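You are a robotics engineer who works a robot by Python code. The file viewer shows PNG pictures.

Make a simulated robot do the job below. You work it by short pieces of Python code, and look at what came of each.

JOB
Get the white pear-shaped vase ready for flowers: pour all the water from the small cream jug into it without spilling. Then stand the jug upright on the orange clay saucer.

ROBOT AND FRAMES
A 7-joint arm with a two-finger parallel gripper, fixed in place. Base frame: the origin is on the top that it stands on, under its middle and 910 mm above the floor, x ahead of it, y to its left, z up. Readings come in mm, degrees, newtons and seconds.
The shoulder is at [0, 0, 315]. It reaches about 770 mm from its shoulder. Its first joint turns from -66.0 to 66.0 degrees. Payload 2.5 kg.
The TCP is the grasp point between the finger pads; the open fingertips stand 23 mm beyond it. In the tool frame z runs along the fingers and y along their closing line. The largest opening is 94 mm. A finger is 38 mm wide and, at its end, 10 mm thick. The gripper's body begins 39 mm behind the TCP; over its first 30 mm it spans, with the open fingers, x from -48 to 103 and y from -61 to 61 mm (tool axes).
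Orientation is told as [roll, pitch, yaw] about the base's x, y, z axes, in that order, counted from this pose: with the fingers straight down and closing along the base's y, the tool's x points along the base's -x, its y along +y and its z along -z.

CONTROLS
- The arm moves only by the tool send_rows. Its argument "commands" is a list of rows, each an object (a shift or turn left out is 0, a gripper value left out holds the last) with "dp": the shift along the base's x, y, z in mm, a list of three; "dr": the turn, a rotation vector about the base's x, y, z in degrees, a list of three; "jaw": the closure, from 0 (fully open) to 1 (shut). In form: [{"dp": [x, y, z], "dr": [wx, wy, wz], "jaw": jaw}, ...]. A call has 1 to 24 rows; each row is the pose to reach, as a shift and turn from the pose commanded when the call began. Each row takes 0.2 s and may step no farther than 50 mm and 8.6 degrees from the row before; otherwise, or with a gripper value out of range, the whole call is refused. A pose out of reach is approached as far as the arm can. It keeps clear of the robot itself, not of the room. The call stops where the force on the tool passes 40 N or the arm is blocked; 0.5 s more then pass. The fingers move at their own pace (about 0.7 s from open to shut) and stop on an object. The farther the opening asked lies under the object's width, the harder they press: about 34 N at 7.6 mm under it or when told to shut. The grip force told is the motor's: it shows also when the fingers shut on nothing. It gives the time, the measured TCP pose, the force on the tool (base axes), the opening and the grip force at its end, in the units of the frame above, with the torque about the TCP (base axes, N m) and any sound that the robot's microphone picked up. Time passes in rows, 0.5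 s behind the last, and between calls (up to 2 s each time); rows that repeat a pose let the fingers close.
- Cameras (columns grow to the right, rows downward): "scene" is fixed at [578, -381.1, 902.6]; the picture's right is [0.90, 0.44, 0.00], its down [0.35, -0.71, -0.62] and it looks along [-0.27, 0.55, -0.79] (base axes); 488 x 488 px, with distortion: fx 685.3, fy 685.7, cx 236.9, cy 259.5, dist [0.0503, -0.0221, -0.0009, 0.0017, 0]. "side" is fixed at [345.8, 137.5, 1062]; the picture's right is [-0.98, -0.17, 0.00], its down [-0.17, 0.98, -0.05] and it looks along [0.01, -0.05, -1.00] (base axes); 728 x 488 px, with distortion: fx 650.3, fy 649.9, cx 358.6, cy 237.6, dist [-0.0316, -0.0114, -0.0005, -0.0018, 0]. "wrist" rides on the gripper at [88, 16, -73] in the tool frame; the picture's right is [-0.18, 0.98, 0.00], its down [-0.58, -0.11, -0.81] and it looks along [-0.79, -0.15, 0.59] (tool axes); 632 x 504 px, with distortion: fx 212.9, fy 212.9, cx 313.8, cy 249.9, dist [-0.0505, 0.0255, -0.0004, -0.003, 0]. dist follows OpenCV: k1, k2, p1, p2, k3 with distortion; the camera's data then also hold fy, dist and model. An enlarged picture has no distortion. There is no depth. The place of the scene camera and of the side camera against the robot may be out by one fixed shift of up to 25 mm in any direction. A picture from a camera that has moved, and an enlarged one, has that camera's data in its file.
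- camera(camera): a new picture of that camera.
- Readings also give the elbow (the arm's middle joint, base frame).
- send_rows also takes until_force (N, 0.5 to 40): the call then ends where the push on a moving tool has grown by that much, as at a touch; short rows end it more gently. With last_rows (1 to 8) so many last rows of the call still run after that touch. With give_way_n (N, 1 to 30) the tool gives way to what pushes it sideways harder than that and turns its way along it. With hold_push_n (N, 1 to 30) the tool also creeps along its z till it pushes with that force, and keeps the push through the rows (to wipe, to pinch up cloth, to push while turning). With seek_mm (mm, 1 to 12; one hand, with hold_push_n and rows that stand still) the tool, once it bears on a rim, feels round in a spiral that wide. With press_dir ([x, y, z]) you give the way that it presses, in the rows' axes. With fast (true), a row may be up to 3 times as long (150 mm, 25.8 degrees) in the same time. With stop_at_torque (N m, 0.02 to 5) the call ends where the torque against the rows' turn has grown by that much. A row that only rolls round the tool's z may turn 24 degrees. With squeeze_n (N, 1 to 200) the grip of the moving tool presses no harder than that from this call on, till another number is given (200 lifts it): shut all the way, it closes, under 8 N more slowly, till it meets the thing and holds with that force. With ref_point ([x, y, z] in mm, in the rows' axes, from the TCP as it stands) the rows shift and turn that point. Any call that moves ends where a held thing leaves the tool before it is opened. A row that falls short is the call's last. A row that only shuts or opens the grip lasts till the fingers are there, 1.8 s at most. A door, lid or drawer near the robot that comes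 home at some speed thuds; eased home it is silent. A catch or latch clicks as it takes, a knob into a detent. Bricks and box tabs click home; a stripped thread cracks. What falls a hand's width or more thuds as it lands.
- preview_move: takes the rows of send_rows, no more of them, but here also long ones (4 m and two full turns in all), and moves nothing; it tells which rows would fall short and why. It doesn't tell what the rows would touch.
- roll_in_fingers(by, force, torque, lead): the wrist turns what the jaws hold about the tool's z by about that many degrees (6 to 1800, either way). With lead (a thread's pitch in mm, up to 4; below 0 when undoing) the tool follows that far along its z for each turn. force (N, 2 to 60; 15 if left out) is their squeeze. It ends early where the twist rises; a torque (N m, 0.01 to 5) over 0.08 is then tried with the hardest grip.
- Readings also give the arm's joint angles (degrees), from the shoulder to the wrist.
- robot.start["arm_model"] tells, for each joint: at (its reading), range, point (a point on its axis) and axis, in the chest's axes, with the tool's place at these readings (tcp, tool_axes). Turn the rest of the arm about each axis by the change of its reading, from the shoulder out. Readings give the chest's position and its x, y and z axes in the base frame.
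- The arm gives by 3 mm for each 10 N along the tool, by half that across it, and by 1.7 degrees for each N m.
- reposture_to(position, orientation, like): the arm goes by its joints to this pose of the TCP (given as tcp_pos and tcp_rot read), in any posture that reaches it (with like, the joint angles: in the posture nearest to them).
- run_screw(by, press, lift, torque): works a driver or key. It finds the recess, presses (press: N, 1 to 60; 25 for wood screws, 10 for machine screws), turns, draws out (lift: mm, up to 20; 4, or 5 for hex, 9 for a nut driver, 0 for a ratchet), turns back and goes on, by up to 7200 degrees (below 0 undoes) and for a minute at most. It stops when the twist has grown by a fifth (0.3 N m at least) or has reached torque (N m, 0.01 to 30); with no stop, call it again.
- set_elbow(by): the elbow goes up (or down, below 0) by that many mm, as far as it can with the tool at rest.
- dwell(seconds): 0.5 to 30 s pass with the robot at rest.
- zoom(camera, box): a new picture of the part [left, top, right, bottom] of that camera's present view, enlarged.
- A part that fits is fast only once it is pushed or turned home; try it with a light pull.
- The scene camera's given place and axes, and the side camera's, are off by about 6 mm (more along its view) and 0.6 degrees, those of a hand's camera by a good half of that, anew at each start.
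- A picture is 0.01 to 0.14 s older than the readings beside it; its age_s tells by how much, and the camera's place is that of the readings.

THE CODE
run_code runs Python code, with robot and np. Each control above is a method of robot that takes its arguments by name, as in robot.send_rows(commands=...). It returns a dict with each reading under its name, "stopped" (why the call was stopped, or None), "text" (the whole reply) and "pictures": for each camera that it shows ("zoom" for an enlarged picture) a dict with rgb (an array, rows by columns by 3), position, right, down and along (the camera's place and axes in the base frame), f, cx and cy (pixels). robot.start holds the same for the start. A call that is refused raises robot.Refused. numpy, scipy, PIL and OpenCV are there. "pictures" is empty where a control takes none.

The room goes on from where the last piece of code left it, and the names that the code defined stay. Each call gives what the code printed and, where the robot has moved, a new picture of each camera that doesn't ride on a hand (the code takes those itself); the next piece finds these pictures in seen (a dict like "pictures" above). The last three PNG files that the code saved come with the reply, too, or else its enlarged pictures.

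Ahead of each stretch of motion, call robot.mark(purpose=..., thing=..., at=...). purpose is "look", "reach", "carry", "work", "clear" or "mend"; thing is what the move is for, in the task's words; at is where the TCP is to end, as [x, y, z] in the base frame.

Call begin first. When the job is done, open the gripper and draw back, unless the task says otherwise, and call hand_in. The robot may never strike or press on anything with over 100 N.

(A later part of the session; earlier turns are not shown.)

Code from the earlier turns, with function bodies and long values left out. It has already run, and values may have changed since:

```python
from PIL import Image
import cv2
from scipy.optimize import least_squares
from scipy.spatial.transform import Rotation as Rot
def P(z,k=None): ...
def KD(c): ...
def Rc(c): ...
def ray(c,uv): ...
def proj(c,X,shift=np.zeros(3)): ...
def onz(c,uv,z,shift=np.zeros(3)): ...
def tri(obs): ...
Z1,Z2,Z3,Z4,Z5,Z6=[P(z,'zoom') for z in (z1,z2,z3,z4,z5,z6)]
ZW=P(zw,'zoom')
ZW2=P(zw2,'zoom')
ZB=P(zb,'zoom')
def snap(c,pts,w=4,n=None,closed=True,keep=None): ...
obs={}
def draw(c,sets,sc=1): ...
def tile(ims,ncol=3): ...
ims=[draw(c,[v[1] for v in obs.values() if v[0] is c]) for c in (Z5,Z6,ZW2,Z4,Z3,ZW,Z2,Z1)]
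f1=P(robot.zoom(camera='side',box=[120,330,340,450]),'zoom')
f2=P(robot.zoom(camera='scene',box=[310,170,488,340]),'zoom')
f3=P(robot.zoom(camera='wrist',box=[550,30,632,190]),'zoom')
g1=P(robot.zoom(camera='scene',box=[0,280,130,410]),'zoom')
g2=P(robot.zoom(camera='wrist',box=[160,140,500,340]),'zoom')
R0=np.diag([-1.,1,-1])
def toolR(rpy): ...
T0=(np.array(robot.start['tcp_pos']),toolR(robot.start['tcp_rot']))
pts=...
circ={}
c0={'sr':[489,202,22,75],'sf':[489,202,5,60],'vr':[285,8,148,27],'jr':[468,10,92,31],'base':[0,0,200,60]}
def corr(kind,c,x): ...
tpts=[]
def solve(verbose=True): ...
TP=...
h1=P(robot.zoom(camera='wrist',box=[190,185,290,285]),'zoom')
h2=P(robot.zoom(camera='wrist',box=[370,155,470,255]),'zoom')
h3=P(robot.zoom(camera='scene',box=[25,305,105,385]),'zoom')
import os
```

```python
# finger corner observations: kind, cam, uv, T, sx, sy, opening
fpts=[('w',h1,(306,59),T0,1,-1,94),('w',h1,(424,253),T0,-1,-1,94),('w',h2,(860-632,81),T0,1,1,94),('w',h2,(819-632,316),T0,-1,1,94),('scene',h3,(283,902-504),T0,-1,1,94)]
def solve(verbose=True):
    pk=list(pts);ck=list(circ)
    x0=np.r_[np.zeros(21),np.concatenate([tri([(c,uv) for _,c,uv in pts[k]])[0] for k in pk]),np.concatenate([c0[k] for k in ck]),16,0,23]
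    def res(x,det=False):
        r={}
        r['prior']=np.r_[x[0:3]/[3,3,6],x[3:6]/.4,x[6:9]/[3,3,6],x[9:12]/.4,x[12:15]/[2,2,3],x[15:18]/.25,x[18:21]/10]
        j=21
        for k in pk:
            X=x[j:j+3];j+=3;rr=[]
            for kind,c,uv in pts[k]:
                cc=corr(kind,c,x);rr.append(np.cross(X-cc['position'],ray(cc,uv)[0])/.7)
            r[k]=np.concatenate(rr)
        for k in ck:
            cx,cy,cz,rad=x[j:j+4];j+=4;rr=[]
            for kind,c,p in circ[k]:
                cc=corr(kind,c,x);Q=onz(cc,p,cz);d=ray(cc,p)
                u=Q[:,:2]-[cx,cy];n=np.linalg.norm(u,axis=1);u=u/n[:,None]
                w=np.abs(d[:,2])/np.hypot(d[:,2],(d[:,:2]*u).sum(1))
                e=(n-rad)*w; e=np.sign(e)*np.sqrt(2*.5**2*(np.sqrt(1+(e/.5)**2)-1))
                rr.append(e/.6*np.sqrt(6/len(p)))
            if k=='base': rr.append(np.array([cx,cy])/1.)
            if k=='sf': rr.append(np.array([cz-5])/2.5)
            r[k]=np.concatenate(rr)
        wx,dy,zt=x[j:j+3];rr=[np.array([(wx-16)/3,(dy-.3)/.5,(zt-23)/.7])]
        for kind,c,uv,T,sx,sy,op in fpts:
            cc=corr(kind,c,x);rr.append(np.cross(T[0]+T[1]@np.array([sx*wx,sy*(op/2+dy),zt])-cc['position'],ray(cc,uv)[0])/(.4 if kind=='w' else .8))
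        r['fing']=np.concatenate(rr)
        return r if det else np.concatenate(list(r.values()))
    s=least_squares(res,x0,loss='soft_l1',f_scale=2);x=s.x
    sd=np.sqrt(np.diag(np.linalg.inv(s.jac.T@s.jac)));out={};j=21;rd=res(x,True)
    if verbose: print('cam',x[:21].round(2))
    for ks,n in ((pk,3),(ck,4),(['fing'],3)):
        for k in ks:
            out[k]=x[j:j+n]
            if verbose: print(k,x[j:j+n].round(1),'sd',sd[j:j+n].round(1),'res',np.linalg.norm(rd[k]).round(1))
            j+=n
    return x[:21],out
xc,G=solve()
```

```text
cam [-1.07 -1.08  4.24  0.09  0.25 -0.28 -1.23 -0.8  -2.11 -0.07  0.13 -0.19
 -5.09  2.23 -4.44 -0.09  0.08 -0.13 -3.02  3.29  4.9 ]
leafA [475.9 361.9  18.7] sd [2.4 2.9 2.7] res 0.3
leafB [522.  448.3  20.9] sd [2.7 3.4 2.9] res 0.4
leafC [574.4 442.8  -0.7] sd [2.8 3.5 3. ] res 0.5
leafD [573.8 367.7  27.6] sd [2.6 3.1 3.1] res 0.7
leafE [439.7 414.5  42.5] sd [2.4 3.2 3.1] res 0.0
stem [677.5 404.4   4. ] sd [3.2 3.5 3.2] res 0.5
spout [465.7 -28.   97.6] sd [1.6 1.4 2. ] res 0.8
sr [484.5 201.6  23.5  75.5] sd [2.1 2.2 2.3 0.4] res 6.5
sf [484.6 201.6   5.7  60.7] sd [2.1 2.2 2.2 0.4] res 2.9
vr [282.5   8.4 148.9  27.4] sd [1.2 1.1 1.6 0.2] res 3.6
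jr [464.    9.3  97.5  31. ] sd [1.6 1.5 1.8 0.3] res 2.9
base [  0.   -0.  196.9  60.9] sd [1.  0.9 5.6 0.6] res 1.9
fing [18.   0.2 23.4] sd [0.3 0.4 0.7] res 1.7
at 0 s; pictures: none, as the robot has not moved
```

View /workdir/runs/start0/a2.png

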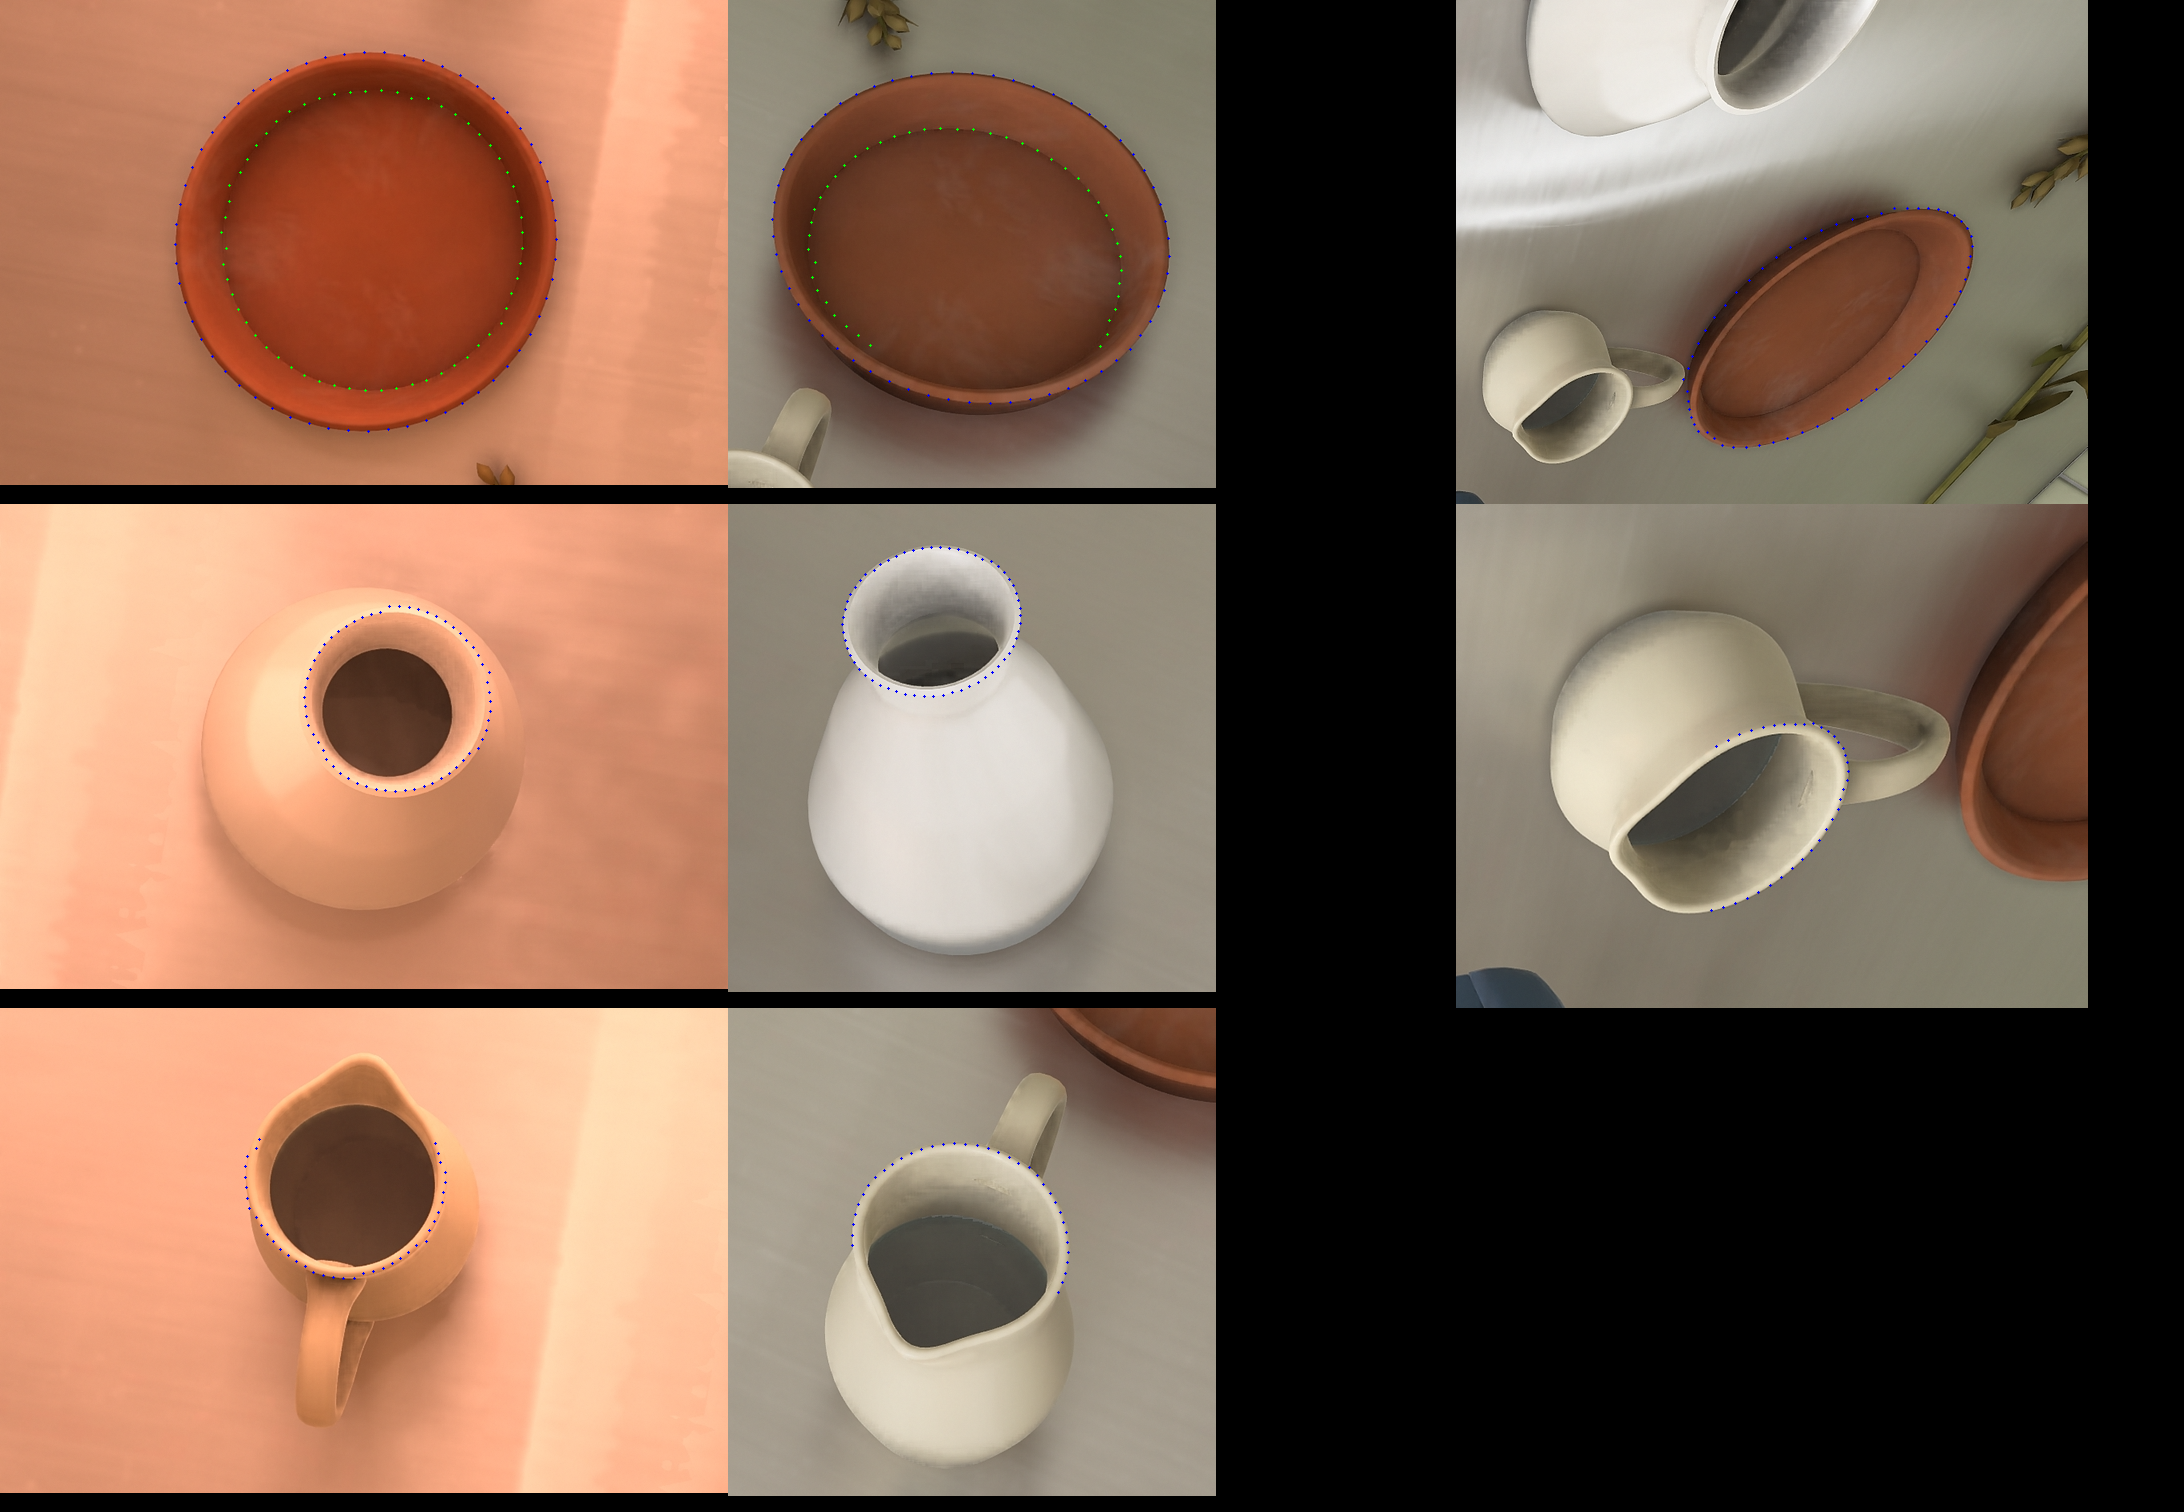

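```python
C=lambda kind,c: corr(kind,c,xc)
jc=G['jr'][:2];vc=G['vr'][:2]
jsil=[('scene',Z1,[(124,243),(112,262),(102,286),(97,320),(100,355),(112,387),(132,415),(160,441),(190,456),(220,461),(250,455),(280,441),(310,418),(333,385),(344,352),(346,325),(343,298),(338,281)]),
('w',ZW,[(349,213),(344,188),(334,158),(319,132),(295,116),(260,109),(220,106),(185,112),(150,131),(120,161),(101,196),(95,235),(95,270),(103,299),(122,326),(150,345)]),
('side',Z2,[(430,104),(455,128),(473,163),(479,205),(472,245),(450,278),(415,303),(380,312),(300,290),(272,262),(255,230)])]
vsil=[('scene',Z3,[(126,163),(110,188),(96,230),(84,270),(80,305),(86,345),(105,382),(140,417),(185,443),(235,451),(285,440),(330,412),(362,372),(380,330),(385,290),(378,250),(358,210),(335,175),(312,148),(293,134)]),
('side',Z4,[(202,245),(225,160),(280,106),(363,84),(440,103),(505,168),(524,245),(500,328),(440,386),(363,406),(280,382),(224,325)])]
zs=np.arange(0,150,5.)
def env(sil,c2,zs):
    return np.array([[np.linalg.norm(onz(C(k,c),p,z)[:,:2]-c2,axis=1).min() for k,c,p in sil] for z in zs])
print(np.c_[zs,env(jsil,jc,zs),env(vsil,vc,zs)].round(1))
# handle direction
for z in (70,80,90):
    Q=onz(C('side',Z2),[(297,395),(336,400),(303,320),(345,322),(317,418)],z);print(z,Q[:,:2].round(1).tolist())
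print('water edge');
for z in (55,60,65,70,75):
    print(z,np.linalg.norm(onz(C('scene',Z1),[(150,231),(180,214),(215,208),(260,216),(300,240),(317,262)],z)[:,:2]-jc,axis=1).round(1),
      np.linalg.norm(onz(C('w',ZW),[(325,235),(310,265),(280,297),(250,320),(215,337)],z)[:,:2]-jc,axis=1).round(1),
      np.linalg.norm(onz(C('side',Z2),[(270,180),(352,97),(435,175)],z)[:,:2]-jc,axis=1).round(1))
for z in (110,120,130): print('vase throat',z,np.linalg.norm(onz(C('side',Z4),[(323,208),(387,144),(452,208),(387,272)],z)[:,:2]-vc,axis=1).round(1))
def onplane(c,uv,p0,n):
    d=ray(c,uv);o=c['position'];return o+d*(((p0-o)@n)/(d@n))[:,None]
hd=np.array([-.045,1,0]);hd/=np.linalg.norm(hd);hn=np.cross(hd,[0,0,1]);J0=np.r_[jc,0]
for nm,k,c,p,off in (('w far outer','w',ZW,[(390,300),(420,295),(450,286),(475,270),(489,250),(494,230)],6.5),('w near top','w',ZW,[(393,257),(430,255),(455,246),(472,230),(478,215)],-6.5),('w near low outer','w',ZW,[(343,179),(380,181),(420,187),(460,197),(482,209)],-6.5),
  ('sc +x edge','scene',Z1,[(302,157),(308,135),(318,112),(330,95),(337,92),(336,105),(328,135),(316,168)],6.5),('sc -x edge','scene',Z1,[(260,138),(272,112),(286,85),(298,69),(308,65)],-6.5)):
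    Q=onplane(C(k,c),p,J0+hn*off,hn)-J0;print(nm,np.c_[Q@hd,Q[:,2]].round(0).tolist())
```

```text
[[  0.   28.6  27.6  34.2  44.8  51.9]
 [  5.   30.4  29.7  34.8  46.9  52.2]
 [ 10.   32.1  31.1  35.5  48.3  52.6]
 [ 15.   33.6  32.8  36.1  49.8  53. ]
 [ 20.   35.1  34.5  36.6  51.3  53.3]
 [ 25.   36.5  35.7  36.9  52.5  53.2]
 [ 30.   37.2  36.7  37.1  53.1  52.4]
 [ 35.   37.3  37.   37.1  52.5  51.5]
 [ 40.   37.1  36.8  36.9  51.3  50.7]
 [ 45.   36.2  36.4  36.4  50.3  49.7]
 [ 50.   35.   35.1  35.9  49.   48.8]
 [ 55.   33.9  33.8  35.5  47.4  47.8]
 [ 60.   33.   32.9  35.   45.9  46.9]
 [ 65.   32.2  32.2  34.6  44.7  45.9]
 [ 70.   31.6  30.9  34.2  43.5  45. ]
 [ 75.   31.2  30.1  33.9  42.6  44. ]
 [ 80.   30.9  29.9  33.5  40.9  43.1]
 [ 85.   30.9  30.2  33.2  39.   42.2]
 [ 90.   31.   31.   32.9  36.8  41.2]
 [ 95.   31.3  32.3  32.6  34.8  40.3]
 [100.   31.8  34.   32.4  32.9  39.3]
 [105.   32.5  36.1  32.1  31.2  38.4]
 [110.   33.3  38.5  31.9  29.7  37.4]
 [115.   34.3  41.2  31.8  28.5  36.5]
 [120.   35.5  44.1  31.6  27.6  35.5]
 [125.   36.7  47.1  31.5  27.1  34.6]
 [130.   38.1  50.3  31.4  26.8  33.6]
 [135.   39.6  53.6  31.4  27.   32.7]
 [140.   41.1  57.   31.3  27.5  31.7]
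 [145.   42.8  60.4  31.3  28.3  30.8]]
70 [[470.4, 79.9], [457.9, 79.3], [472.7, 56.0], [459.4, 54.3], [462.8, 86.0]]
80 [[469.1, 80.5], [456.7, 79.9], [471.4, 56.8], [458.3, 55.2], [461.6, 86.6]]
90 [[467.8, 81.1], [455.6, 80.6], [470.1, 57.7], [457.1, 56.1], [460.4, 87.1]]
water edge
55 [29.9 29.2 28.7 28.8 30.1 30.7] [29.6 29.  27.6 27.8 28.8] [29.3 29.8 24.6]
60 [28.5 27.1 26.2 26.4 28.2 29.3] [27.1 25.5 23.5 23.8 25.5] [28.6 28.9 24.9]
65 [27.2 25.1 23.8 23.9 26.4 28.2] [25.  22.3 19.5 19.9 22.5] [28.  28.  25.1]
70 [26.1 23.2 21.4 21.6 24.8 27.2] [23.4 19.3 15.5 16.  19.9] [27.3 27.1 25.4]
75 [25.1 21.4 18.9 19.2 23.3 26.4] [22.4 16.9 11.5 12.3 17.8] [26.7 26.2 25.7]
vase throat 110 [18.9 20.7 20.6 18.7]
vase throat 120 [19.5 19.2 19.5 19.8]
vase throat 130 [20.2 17.7 18.5 20.8]
w far outer [[38.0, 89.0], [47.0, 90.0], [56.0, 88.0], [66.0, 82.0], [75.0, 73.0], [81.0, 61.0]]
w near top [[36.0, 86.0], [46.0, 89.0], [54.0, 87.0], [62.0, 80.0], [67.0, 72.0]]
w near low outer [[43.0, 31.0], [52.0, 38.0], [60.0, 47.0], [67.0, 59.0], [69.0, 69.0]]
sc +x edge [[50.0, 59.0], [54.0, 68.0], [63.0, 66.0], [78.0, 51.0], [90.0, 34.0], [92.0, 21.0], [88.0, 8.0], [77.0, 4.0]]
sc -x edge [[47.0, 68.0], [58.0, 66.0], [72.0, 59.0], [86.0, 45.0], [101.0, 23.0]]
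at 0 s; pictures: none, as the robot has not moved
```

```python
am=robot.start['arm_model'];CH=np.array([0,0,315.])
AX=np.array(am['axis']);AX/=np.linalg.norm(AX,axis=1,keepdims=True);PT=np.array(am['point']);Q0=np.array(am['at']);RG=np.array(am['range'])
def fk(q,allp=False):
    R=np.eye(3);t=np.zeros(3);ps=[]
    for i in range(7):
        ps.append(R@PT[i]+t+CH)
        Ri=Rot.from_rotvec(AX[i]*np.radians(q[i]-Q0[i])).as_matrix()
        t=t+R@(PT[i]-Ri@PT[i]);R=R@Ri
    out=(R@np.array(am['tcp'])+t+CH,R@np.array(am['tool_axes']).T)
    return out+(np.array(ps),) if allp else out
def ik(p,R,q):
    q=np.clip(q,RG[:,0]+.01,RG[:,1]-.01)
    def r(x):
        a,b=fk(x);return np.r_[a-p,np.degrees(Rot.from_matrix(b@R.T).as_rotvec())*3,(x-q)*.02]
    s=least_squares(r,q,bounds=(RG[:,0],RG[:,1]));return s.x,np.linalg.norm(s.fun[:6])
def Rdir(az,dip):
    """fingers point toward azimuth az, dip degrees under the level; tool x up"""
    a,d=np.radians([az,dip]);f=np.array([np.cos(a),np.sin(a),0]);u=np.array([0,0,1.])
    z=f*np.cos(d)-u*np.sin(d);x=f*np.sin(d)+u*np.cos(d);return np.c_[x,np.cross(z,x),z]
def interp(a,b,n):
    rv=Rot.from_matrix(b[1]@a[1].T).as_rotvec()
    return [(a[0]+(b[0]-a[0])*s,Rot.from_rotvec(rv*s).as_matrix()@a[1]) for s in np.linspace(0,1,n+1)[1:]]
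# box on the hand's -x side
cg=C('scene',g1)
for a,b in (((216,355),(125,482)),((178,262),(75,390))):
    def r(v):
        return np.r_[proj(cg,T0[0]+T0[1]@v)[0]-a,proj(cg,T0[0]+T0[1]@(v*[1,-1,1]))[0]-b]
    s=least_squares(r,np.array([-48,20,-40.]));print('box',s.x.round(),s.fun.round())
AZ=-87.5
for DIP in (20,30):
  for azp in (-70,-90,-110):
    Rg=Rdir(AZ,DIP);pg=J0+hd*63+[0,0,68]
    lipT=Rg.T@(J0-hd*38+[0,0,97]-pg)
    seq=[('pre',(pg-Rg[:,2]*70,Rg)),('grasp',(pg,Rg))]
    for t in (30,60,90,125):
        R=Rdir(azp,DIP+t);seq.append((t,(np.r_[vc,170]-R@lipT,R)))
    R=Rdir(azp,DIP+20);seq.append(('back',(np.r_[vc,190]-R@lipT,R)))
    R=Rdir(-30,DIP);seq.append(('place',(np.array([484.5,201.6,5])-R@Rg.T@(J0-pg),R)))
    q=Q0.copy();cur=T0;print('DIP',DIP,'az',azp)
    for nm,T in seq:
        em=0
        for p,R in interp(cur,T,8): q,e=ik(p,R,q);em=max(em,e)
        cur=T;print('  ',nm,T[0].round(),q.round(),round(em,1),'elbow',fk(q,1)[2][3].round())
```

```text
box [-46.  14. -46.] [ 1.  0. -1. -0.]
box [-47.  14. -82.] [-2. -1.  2.  1.]
DIP 20 az -70
   pre [458. 138.  92.] [-30.  82.   7.  51. -61. 100. -38.] 0.0 elbow [258. 154. 331.]
   grasp [461.  72.  68.] [-24.  80.   5.  61. -63.  91. -34.] 0.0 elbow [272. 126. 342.]
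   30 [248. 104. 195.] [-21.  24.  26. 132. -53.  63. -22.] 0.0 elbow [131.  63. 579.]
   60 [257.  79. 243.] [  2.   4.  26. 134. -17.  45. -74.] 0.0 elbow [ 44.  11. 613.]
   90 [272.  36. 271.] [  19.    5.   15.  127.   20.   58. -125.] 0.0 elbow [ 51. -10. 612.]
   125 [294. -24. 269.] [  34.   26.   11.  112.   33.   85. -148.] 0.0 elbow [133. -83. 572.]
   back [247. 107. 197.] [-33.  28.  17. 129. -54.  70. -18.] 0.0 elbow [132.  96. 568.]
   place [430. 233.  73.] [-45.  69.   3.  89. -96.  69. -24.] 0.0 elbow [203. 206. 399.]
DIP 20 az -90
   pre [458. 138.  92.] [-30.  82.   7.  51. -61. 100. -38.] 0.0 elbow [258. 154. 331.]
   grasp [461.  72.  68.] [-24.  80.   5.  61. -63.  91. -34.] 0.0 elbow [272. 126. 342.]
   30 [282. 110. 195.] [-18.  32.  23. 117. -44.  71. -20.] 0.0 elbow [166.  66. 557.]
   60 [282.  84. 243.] [  5.  10.  28. 126. -19.  50. -54.] 0.0 elbow [ 79.   7. 606.]
   90 [282.  37. 271.] [  25.    3.   21.  129.   24.   52. -110.] 0.0 elbow [ 42.  -9. 613.]
   125 [282. -26. 269.] [  43.   20.   14.  124.   43.   75. -145.] 0.0 elbow [ 96. -81. 589.]
   back [282. 113. 197.] [-29.  35.  14. 114. -43.  78. -19.] 0.0 elbow [167. 100. 545.]
   place [430. 233.  73.] [-46.  69.   2.  89. -95.  68. -24.] 0.0 elbow [201. 209. 399.]
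DIP 20 az -110
   pre [458. 138.  92.] [-30.  82.   7.  51. -61. 100. -38.] 0.0 elbow [258. 154. 331.]
   grasp [461.  72.  68.] [-24.  80.   5.  61. -63.  91. -34.] 0.0 elbow [272. 126. 342.]
   30 [317. 104. 195.] [-14.  38.  21. 104. -35.  79. -16.] 0.0 elbow [196.  60. 536.]
   60 [308.  80. 243.] [  5.  16.  27. 119. -18.  54. -37.] 0.0 elbow [106.   3. 597.]
   90 [292.  36. 271.] [ 26.   1.  23. 131.  27.  45. -93.] 0.0 elbow [ 33.  -5. 614.]
   125 [271. -24. 269.] [  45.   11.   11.  136.   57.   67. -144.] 0.0 elbow [ 64. -57. 604.]
   back [318. 107. 197.] [-25.  42.  10.  99. -33.  86. -18.] 0.0 elbow [198.  96. 521.]
   place [430. 233.  73.] [-47.  69.  -0.  89. -94.  67. -24.] 0.0 elbow [196. 212. 399.]
DIP 30 az -70
   pre [459. 133. 103.] [-27.  74.  10.  60. -58.  92. -36.] 0.0 elbow [262. 137. 373.]
   grasp [461.  72.  68.] [-21.  74.   8.  67. -61.  83. -33.] 0.0 elbow [275. 112. 369.]
   30 [248. 104. 195.] [-14.  20.  28. 133. -48.  53. -30.] 0.0 elbow [117.  43. 589.]
   60 [257.  79. 243.] [ 11.   3.  29. 134.  -2.  43. -91.] 0.0 elbow [ 43.   5. 613.]
   90 [272.  36. 271.] [  27.    9.   20.  126.   26.   63. -133.] 0.0 elbow [ 68. -24. 608.]
   125 [294. -24. 269.] [  40.   32.   17.  110.   34.   90. -148.] 0.0 elbow [ 144. -110.  556.]
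   back [247. 107. 197.] [-26.  23.  21. 131. -51.  61. -24.] 0.0 elbow [122.  71. 581.]
   place [430. 233.  73.] [-41.  64.   6.  91. -94.  61. -28.] 0.0 elbow [212. 187. 420.]
DIP 30 az -90
   pre [459. 133. 103.] [-27.  74.  10.  60. -58.  92. -36.] 0.0 elbow [262. 137. 373.]
   grasp [461.  72.  68.] [-21.  74.   8.  67. -61.  83. -33.] 0.0 elbow [275. 112. 369.]
   30 [282. 110. 195.] [-12.  27.  26. 121. -40.  62. -24.] 0.0 elbow [153.  46. 570.]
   60 [282.  84. 243.] [ 14.   9.  32. 128.  -6.  45. -67.] 0.0 elbow [ 69.  -2. 608.]
   90 [282.  37. 271.] [  34.    6.   26.  130.   34.   55. -121.] 0.0 elbow [ 52. -21. 611.]
   125 [282. -26. 269.] [  51.   26.   21.  123.   45.   79. -147.] 0.0 elbow [ 104. -112.  575.]
   back [282. 113. 197.] [-24.  31.  17. 117. -41.  70. -22.] 0.0 elbow [157.  78. 560.]
   place [430. 233.  73.] [-42.  64.   5.  91. -93.  60. -28.] 0.0 elbow [209. 190. 420.]
DIP 30 az -110
   pre [459. 133. 103.] [-27.  74.  10.  60. -58.  92. -36.] 0.0 elbow [262. 137. 373.]
   grasp [461.  72.  68.] [-21.  74.   8.  67. -61.  83. -33.] 0.0 elbow [275. 112. 369.]
   30 [317. 104. 195.] [-10.  33.  23. 109. -33.  69. -18.] 0.0 elbow [182.  41. 551.]
   60 [308.  80. 243.] [ 13.  13.  30. 123.  -9.  46. -47.] 0.0 elbow [ 90.  -7. 603.]
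   90 [292.  36. 271.] [  36.    2.   26.  134.   41.   46. -109.] 0.0 elbow [ 36. -11. 614.]
   125 [271. -24. 269.] [  54.   17.   17.  136.   60.   72. -151.] 0.0 elbow [ 74. -87. 594.]
   back [318. 107. 197.] [-21.  37.  12. 104. -31.  77. -20.] 0.0 elbow [186.  77. 539.]
   place [430. 233.  73.] [-43.  64.   3.  91. -91.  59. -28.] 0.0 elbow [204. 195. 421.]
at 0 s; pictures: none, as the robot has not moved
```

```python
print('wall',onz(C('scene',f2),[(0,22),(487,180)],0).round())
cmd=[T0[0].copy(),T0[1].copy()]
def mkrows(poses,jaws=None):
    rows=[]
    for i,(p,R) in enumerate(poses):
        r={'dp':(p-cmd[0]).round(3).tolist(),'dr':np.degrees(Rot.from_matrix(R@cmd[1].T).as_rotvec()).round(3).tolist()}
        if jaws is not None and jaws[i] is not None: r['jaw']=float(jaws[i])
        rows.append(r)
    return rows
def steps(poses):
    ps=[tuple(cmd)]+list(poses)
    return max(np.linalg.norm(b[0]-a[0]) for a,b in zip(ps,ps[1:])),max(np.degrees(Rot.from_matrix(b[1]@a[1].T).magnitude()) for a,b in zip(ps,ps[1:]))
def Tof(r): return (np.array(r['tcp_pos'],float),toolR(r['tcp_rot']))
def go(poses,jaws=None,quiet=False,**kw):
    global last
    last=robot.send_rows(commands=mkrows(poses,jaws),**kw)
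    if last['stopped']: cmd[0],cmd[1]=Tof(last)
    else: cmd[0],cmd[1]=poses[-1][0].copy(),poses[-1][1].copy()
    if not quiet: print(last['text'])
    return last
def ease(n): 
    s=np.linspace(0,1,n+1)[1:];return s*s*(3-2*s)
def bez(cp,ss):
    from math import comb
    cp=np.array(cp,float);n=len(cp)-1;t=np.linspace(0,1,400)
    B=sum(comb(n,i)*(t**i*(1-t)**(n-i))[:,None]*cp[i] for i in range(n+1))
    L=np.r_[0,np.cumsum(np.linalg.norm(np.diff(B,axis=0),axis=1))];L/=L[-1]
    return np.stack([np.interp(ss,L,B[:,k]) for k in range(3)],1)
def slerp(Ra,Rb,s): return Rot.from_rotvec(Rot.from_matrix(Rb@Ra.T).as_rotvec()*s).as_matrix()@Ra
DIP=25;Rg=Rdir(AZ,DIP);pg=J0+hd*63+[0,0,68];ppre=pg-Rg[:,2]*65
ss=ease(22)
pp=bez([cmd[0],[390,-60,400],ppre-Rg[:,2]*70+[0,0,150],ppre-Rg[:,2]*50+[0,0,10],ppre],ss)
poses=[(p,slerp(cmd[1],Rg,min(1,s/.92))) for p,s in zip(pp,ss)]
jaws=list(0.5*ss)
print(pp.round());print(steps(poses))
print(robot.preview_move(commands=mkrows(poses,jaws))['text'])
```

```text
wall [[289. 497.   0.]
 [615. 501.   0.]]
[[ 306. -231.  423.]
 [ 311. -222.  422.]
 [ 318. -207.  419.]
 [ 326. -188.  415.]
 [ 336. -165.  410.]
 [ 347. -138.  402.]
 [ 359. -108.  392.]
 [ 371.  -76.  379.]
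 [ 383.  -43.  364.]
 [ 394.  -10.  347.]
 [ 406.   23.  327.]
 [ 416.   54.  304.]
 [ 426.   84.  279.]
 [ 435.  109.  252.]
 [ 442.  130.  224.]
 [ 448.  145.  194.]
 [ 453.  153.  166.]
 [ 456.  154.  140.]
 [ 457.  149.  119.]
 [ 458.  141.  105.]
 [ 458.  134.   98.]
 [ 459.  131.   95.]]
(np.float64(40.112162612595036), np.float64(8.035180036248292))
every row is in reach
at 0 s; pictures: scene, side
```

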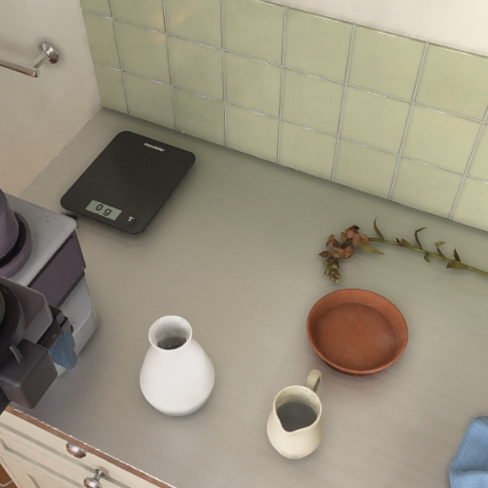

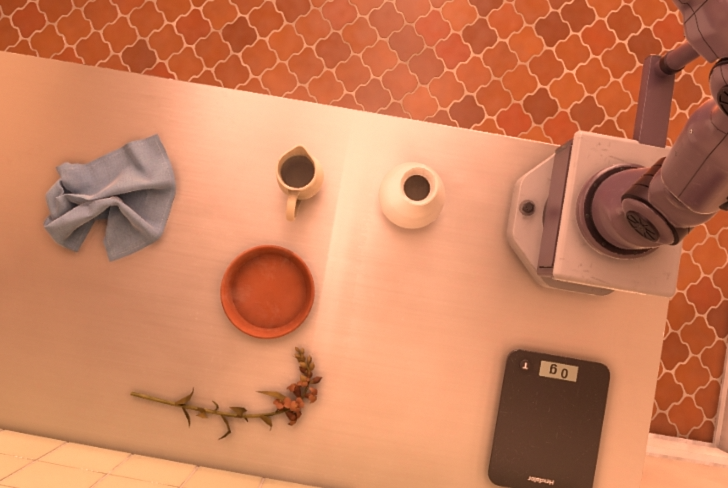

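```python
robot.mark(purpose='reach',thing='small cream jug',at=pg.round(1).tolist())
r1=go(poses,jaws);T1=Tof(r1);print(ppre, Rot.from_matrix(Rg@R0.T).as_euler('xyz',degrees=True))
w1=robot.camera(camera='wrist');W1=P(w1,'wrist');print(w1['text'])
Image.fromarray(W1['rgb']).resize((1264,1008),Image.BICUBIC).save('w1.png')
```

```text
clock: 4.8
tcp_pos: [458.5, 131.1, 95.8]
tcp_rot: [-0.1, 65.1, 92.3]
wrist_force: [0.3, 0.7, -0.5]
wrist_torque: [0.01, -0.01, -0.03]
opening: 49.1
grasp_force: 0.1
joint angles: [-26.2, 78.0, 12.7, 56.1, -62.9, 97.4, -35.7]
elbow: [265.4, 139.5, 349.7]
joints allow a turn about the tool's z of: [250.0, -140.0]
chest position: [-0.1, 0.3, 315.9]
chest axes: [[1.0, 0.0, 0.0], [0.0, 1.0, 0.0], [0.0, 0.0, 1.0]]
[458.57483227 131.13419316  95.47018701] [6.36110936e-15 6.50000000e+01 9.25000000e+01]
taken
at 5 s; pictures: scene, side, w1.png
```

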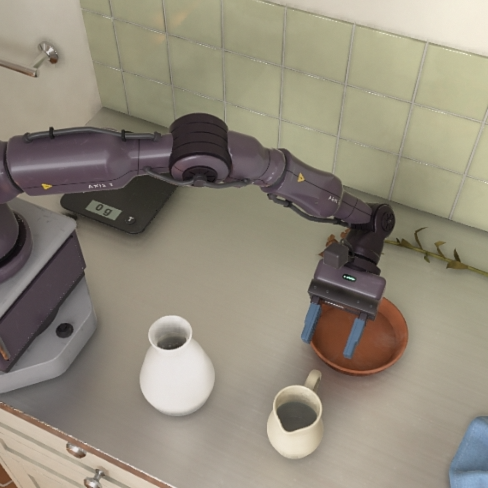

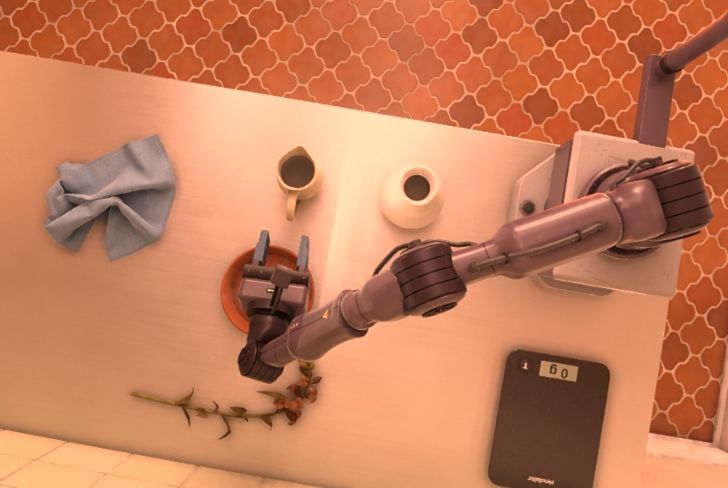

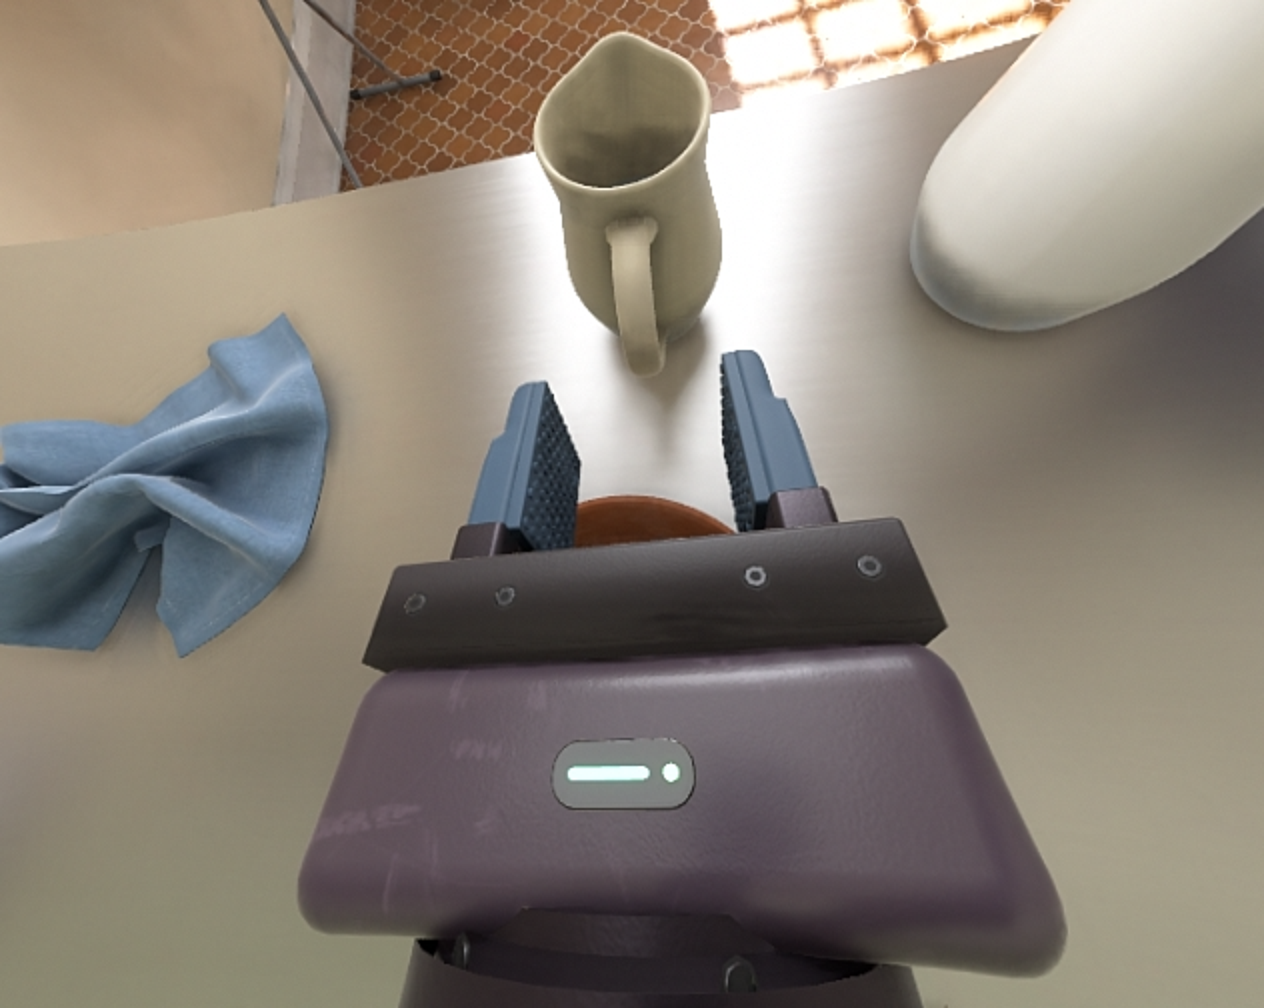

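```python
k1=P(robot.zoom(camera='scene',box=[285,290,385,390]),'zoom');k2=P(robot.zoom(camera='side',box=[235,185,335,285]),'zoom');k3=P(robot.zoom(camera='wrist',box=[220,5,420,200]),'zoom');k4=P(robot.zoom(camera='wrist',box=[240,165,400,280]),'zoom')
Xf=np.array([[sx*18,sy*24.7,23.4] for sx in (1,-1) for sy in (1,-1)])@T1[1].T+T1[0]
th=np.linspace(0,2*np.pi,60)
def circle(g): return np.c_[g[0]+g[3]*np.cos(th),g[1]+g[3]*np.sin(th),g[2]+0*th]
ims=[]
for k,c in (('scene',k1),('side',k2),('w',k3),('w',k4)):
    print(k,proj(C(k,c),Xf).round().tolist())
    ims.append(draw(c,[proj(C(k,c),circle(G['jr'])),[],proj(C(k,c),np.r_[Xf,[G['spout']]])],sc=1))
Image.fromarray(tile(ims,2)).save('k.png')
```

```text
scene [[95.0, 249.0], [264.0, 310.0], [105.0, 266.0], [269.0, 326.0]]
side [[459.0, 232.0], [300.0, 211.0], [461.0, 285.0], [307.0, 265.0]]
w [[418.0, 442.0], [196.0, 478.0], [420.0, 558.0], [240.0, 582.0]]
w [[475.0, 69.0], [132.0, 125.0], [477.0, 249.0], [200.0, 285.0]]
at 5 s; pictures: k.png
```

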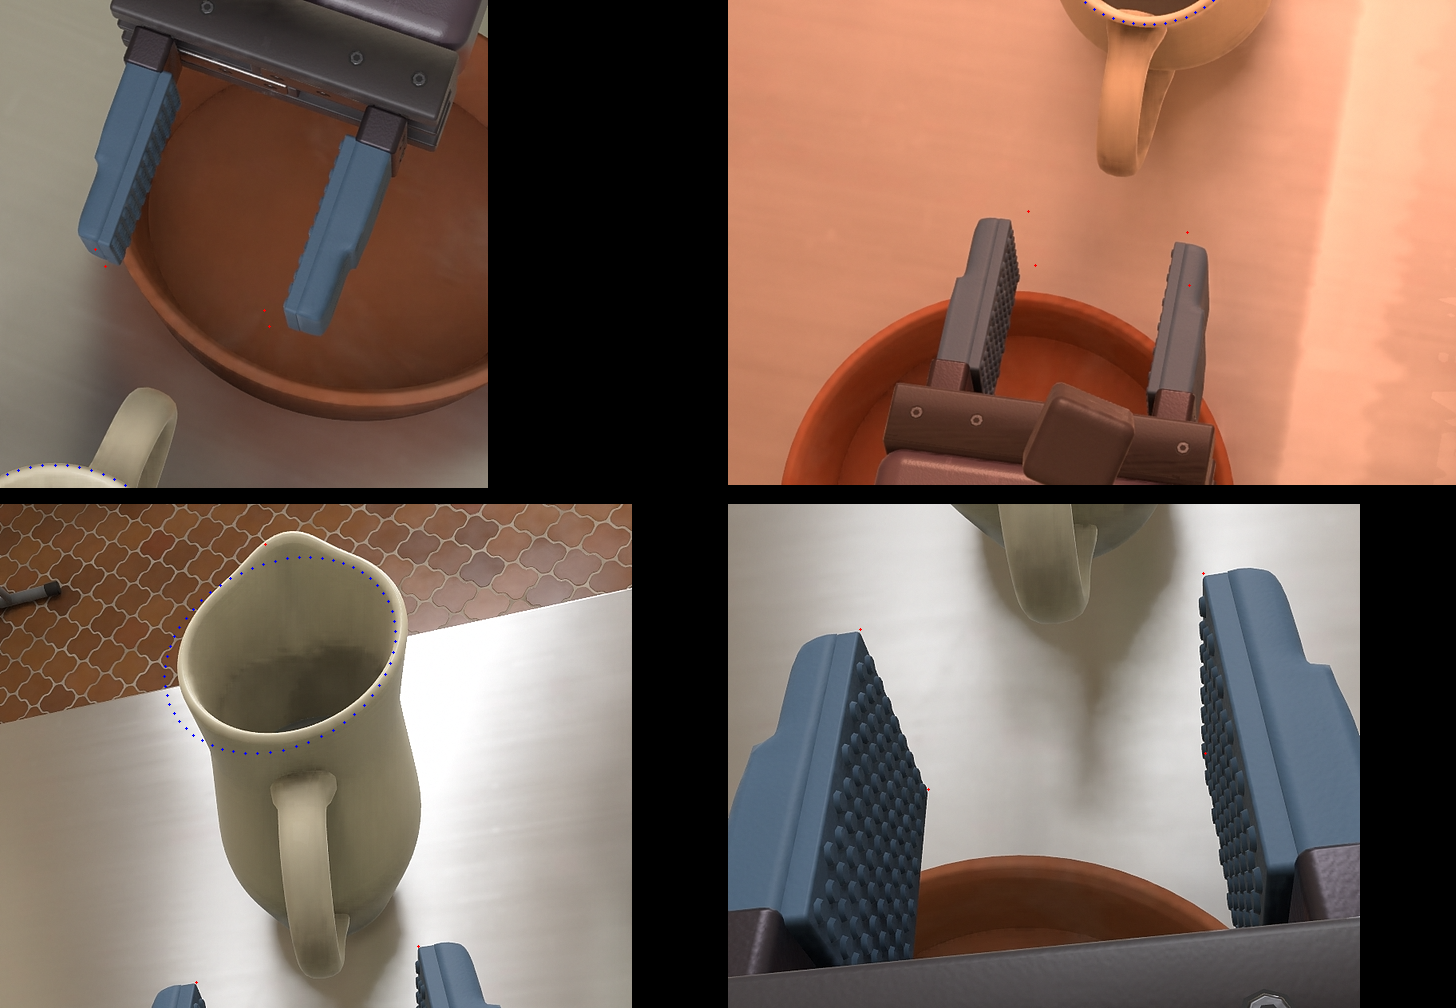

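```python
op=49.1
fpts+=[('scene',k1,(113,247),T1,1,1,op),('scene',k1,(284,308),T1,1,-1,op),('scene',k1,(121,265),T1,-1,1,op),('scene',k1,(287,326),T1,-1,-1,op),
 ('side',k2,(1175-728,242),T1,1,1,op),('side',k2,(1011-728,220),T1,1,-1,op),('side',k2,(1018-728,274),T1,-1,-1,op),
 ('w',k4,(1204-728,576-504),T1,1,1,op),('w',k4,(860-728,632-504),T1,1,-1,op),('w',k4,(927-728,790-504),T1,-1,-1,op)]
pr=snap(k3,[(178,165),(190,115),(408,120),(400,80),(200,215),(270,242),(340,222),(390,172)],w=3,keep=lambda q:(q[0]<195 and 110<q[1]<185) or (q[0]>395 and 75<q[1]<135) )
circ['jr'].append(('w',k3,np.r_[pr,[(200,217),(235,238),(270,243),(340,223),(390,172)]]))
circ['sr'].append(('w',k4,np.array([(192,369),(230,358),(290,351),(350,355),(410,371),(460,396),(495,420)],float)))
pts['spout'].append(('w',k3,(287,30)))
xc,G=solve()
ims=[]
for k,c in (('scene',k1),('side',k2),('w',k3),('w',k4)):
    ims.append(draw(c,[proj(C(k,c),circle(G['jr'])),proj(C(k,c),circle(G['sr'])),proj(C(k,c),np.r_[Xf,[G['spout']]])],sc=1))
Image.fromarray(tile(ims,2)).save('k2.png')
```

```text
cam [-1.17 -1.24  5.09  0.03  0.56 -0.51 -1.5  -0.76 -0.21 -0.38 -0.16 -0.25
 -4.62  3.09 -5.19 -0.4   0.26 -0.   -2.34  5.87 -0.94]
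leafA [471.4 355.4  21.1] sd [0.7 1.4 1.5] res 0.2
leafB [517.  440.6  23.1] sd [0.9 1.8 1.7] res 0.3
leafC [568.7 435.    1.4] sd [0.9 1.8 1.7] res 0.5
leafD [568.3 361.1  29.2] sd [0.9 1.6 2.1] res 0.6
leafE [435.7 407.5  44.7] sd [0.9 1.7 2.1] res 0.1
stem [670.8 397.1   5.5] sd [1.3 1.8 1.9] res 0.4
spout [461.2 -30.   99.2] sd [0.5 0.7 0.8] res 2.8
sr [479.8 196.8  26.   74.7] sd [0.4 0.8 0.9 0.3] res 6.4
sf [479.9 196.9   8.   60. ] sd [0.5 0.9 1.3 0.3] res 3.2
vr [280.4   6.6 150.5  27.2] sd [0.5 0.6 1.1 0.2] res 3.8
jr [460.3   7.2  98.7  30.8] sd [0.3 0.7 0.6 0.2] res 3.5
base [  0.4  -0.9 198.6  60.2] sd [1.  0.9 4.9 0.5] res 2.1
fing [17.9  0.4 23.2] sd [0.2 0.2 0.6] res 2.6
at 5 s; pictures: k2.png
```

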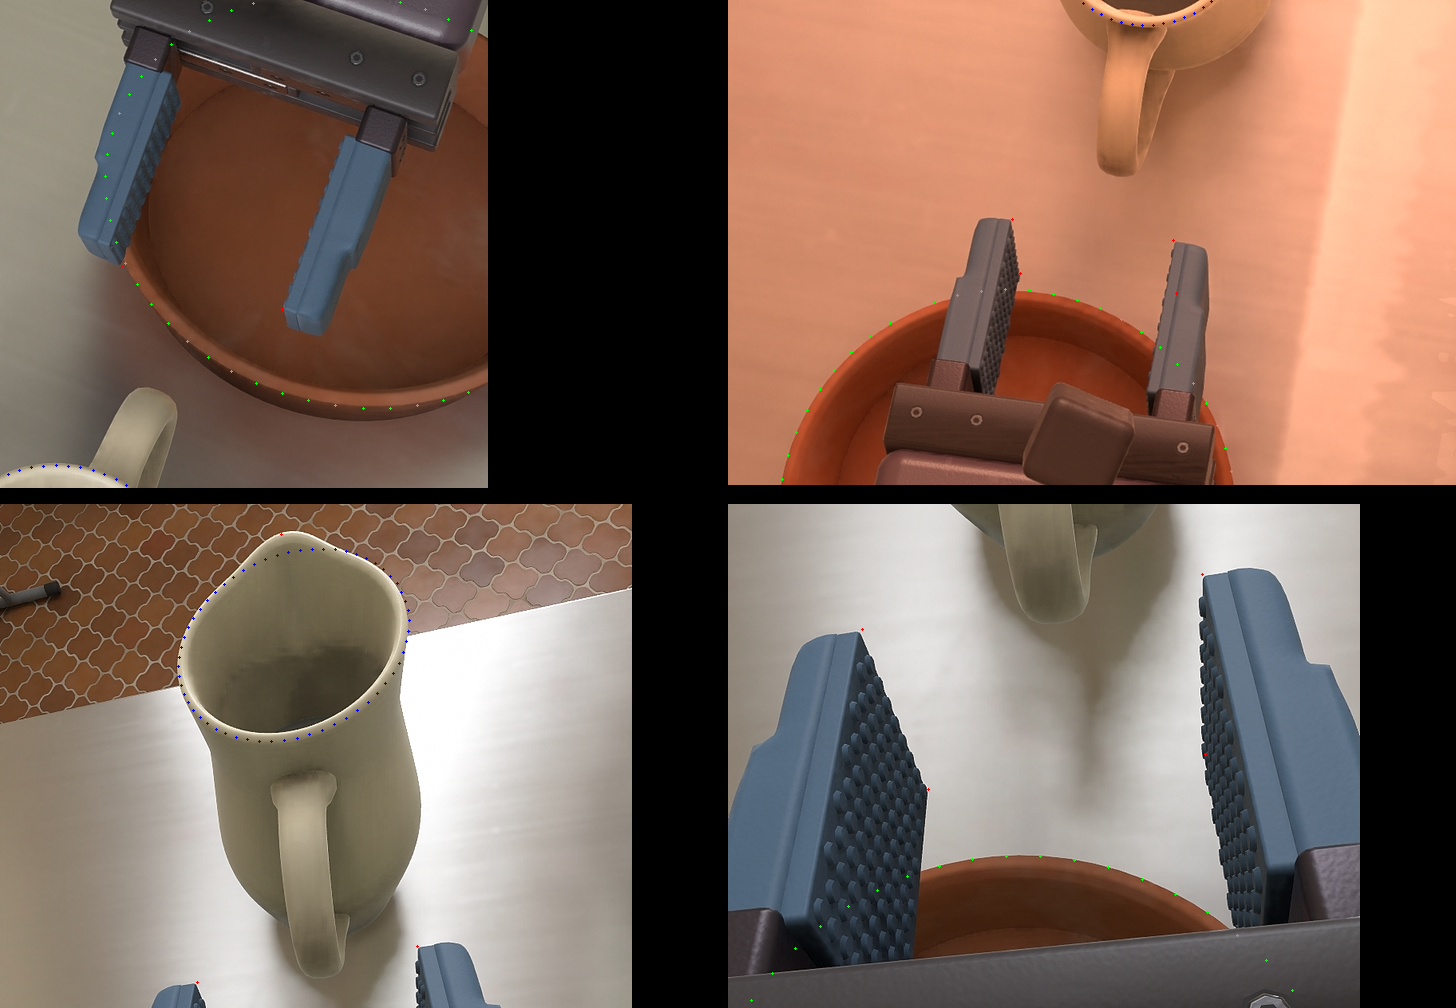

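```python
jc=G['jr'][:2];vc=G['vr'][:2];J0=np.r_[jc,0]
for z,p in ((82,[(297,395),(336,400)]),(90,[(303,320),(345,322)]),(70,[(317,418)]),(98,[(364,46)])):
    Q=onz(C('side',Z2),p,z);m=Q.mean(0)-J0;print(z,Q[:,:2].round(1).tolist(),np.degrees(np.arctan2(m[1],m[0])).round(1),np.hypot(*m[:2]).round(1))
for z,p in ((89,[(279,330),(327,326)]),(75,[(293,440),(335,436)]),(99,[(287,28)])):
    Q=onz(C('w',k3),p,z);m=Q.mean(0)-J0;print(z,Q[:,:2].round(1).tolist(),np.degrees(np.arctan2(m[1],m[0])).round(1),np.hypot(*m[:2]).round(1))
a=np.radians(92);hd=np.array([np.cos(a),np.sin(a),0]);hn=np.cross(hd,[0,0,1])
# rectified side view of handle from first wrist picture
out=[]
for off in (-5,0):
    rr,zz=np.meshgrid(np.arange(0,110,.2),np.arange(115,0,-.2))
    X=J0+rr.reshape(-1,1)*hd+off*hn+zz.reshape(-1,1)*np.array([0,0,1.])
    uv=proj(C('w',ZW),X).reshape(*rr.shape,2).astype(np.float32)
    im=cv2.remap(ZW['rgb'],uv[...,0],uv[...,1],cv2.INTER_LINEAR)
    for v in range(0,120,10):
        cv2.line(im,(v*5,0),(v*5,600),(0,0,160),1);cv2.line(im,(0,(115-v)*5),(600,(115-v)*5),(0,0,160),1)
        cv2.putText(im,str(v),(v*5+2,12),0,.4,(255,255,255));cv2.putText(im,str(v),(2,(115-v)*5-2),0,.4,(255,0,0))
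    d=np.radians(DIP);tz=np.array([-np.cos(d),-np.sin(d)]);tx=np.array([-np.sin(d),np.cos(d)])
    poly=np.array([np.array([63,68])+tz*a_+tx*b_ for a_,b_ in ((23,19),(23,-19),(-23,-19),(-23,19))])
    cv2.polylines(im,[np.c_[poly[:,0]*5,(115-poly[:,1])*5].astype(np.int32)],True,(0,255,0),1);out.append(im)
Image.fromarray(np.hstack(out)).save('h.png')
```

```text
82 [[464.8, 77.5], [452.6, 76.9]] 91.3 70.0
90 [[466.1, 54.8], [453.2, 53.2]] 90.8 46.8
70 [[458.8, 82.8]] 91.2 75.6
98 [[461.5, -31.3]] -88.3 38.5
89 [[466.6, 56.4], [453.9, 57.5]] 90.0 49.8
75 [[466.3, 80.2], [454.5, 80.6]] 89.9 73.2
99 [[459.6, -30.7]] -91.1 37.8
at 5 s; pictures: h.png
```

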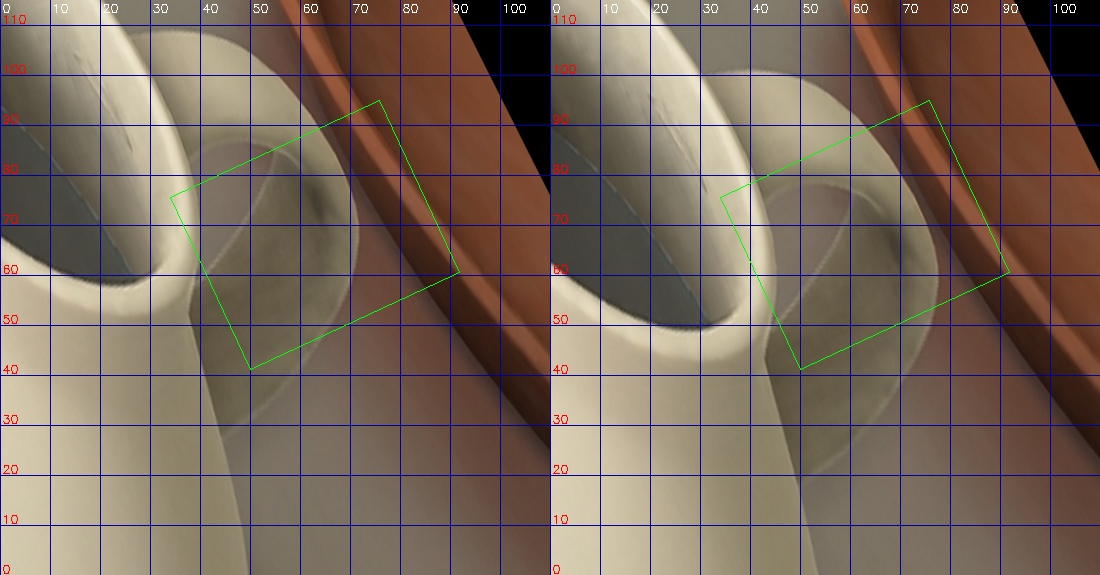

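```python
a=np.radians(90.5);hd=np.array([np.cos(a),np.sin(a),0]);hn=np.cross(hd,[0,0,1]);AZ=-89.5
Rg=Rdir(AZ,DIP);pg=J0+hd*63+[0,0,67];print(pg)
ss=ease(6)
poses=[(cmd[0]+(pg-cmd[0])*s,slerp(cmd[1],Rg,min(1,s*1.3))) for s in ss]+[(pg,Rg)]
jaws=[.5,.55,.6,.65,.7,.7,1.]
robot.mark(purpose='reach',thing='small cream jug',at=pg.round(1).tolist())
r2=go(poses,jaws);T2=Tof(r2)
m1=P(robot.zoom(camera='scene',box=[235,320,385,470]),'zoom');m2=P(robot.zoom(camera='side',box=[250,135,350,235]),'zoom')
W2=P(robot.camera(camera='wrist'),'wrist');m3=P(robot.zoom(camera='wrist',box=[190,40,440,280]),'zoom')
Image.fromarray(tile([m1['rgb'],m2['rgb'],W2['rgb'],m3['rgb']],2)).save('m.png')
```

```text
[459.77929208  70.17723488  67.        ]
clock: 6.7
tcp_pos: [460.2, 70.3, 67.8]
tcp_rot: [0.1, 65.1, 90.7]
wrist_force: [-0.8, 0.0, -0.3]
wrist_torque: [0.01, -0.01, -0.05]
opening: 12.0
grasp_force: 34.3
joint angles: [-20.7, 77.9, 9.9, 63.2, -64.0, 90.3, -32.3]
elbow: [277.9, 111.1, 353.4]
joints allow a turn about the tool's z of: [260.0, -140.0]
chest position: [-0.1, 0.3, 315.9]
chest axes: [[1.0, 0.0, 0.0], [0.0, 1.0, 0.0], [0.0, 0.0, 1.0]]
at 7 s; pictures: scene, side, m.png
```

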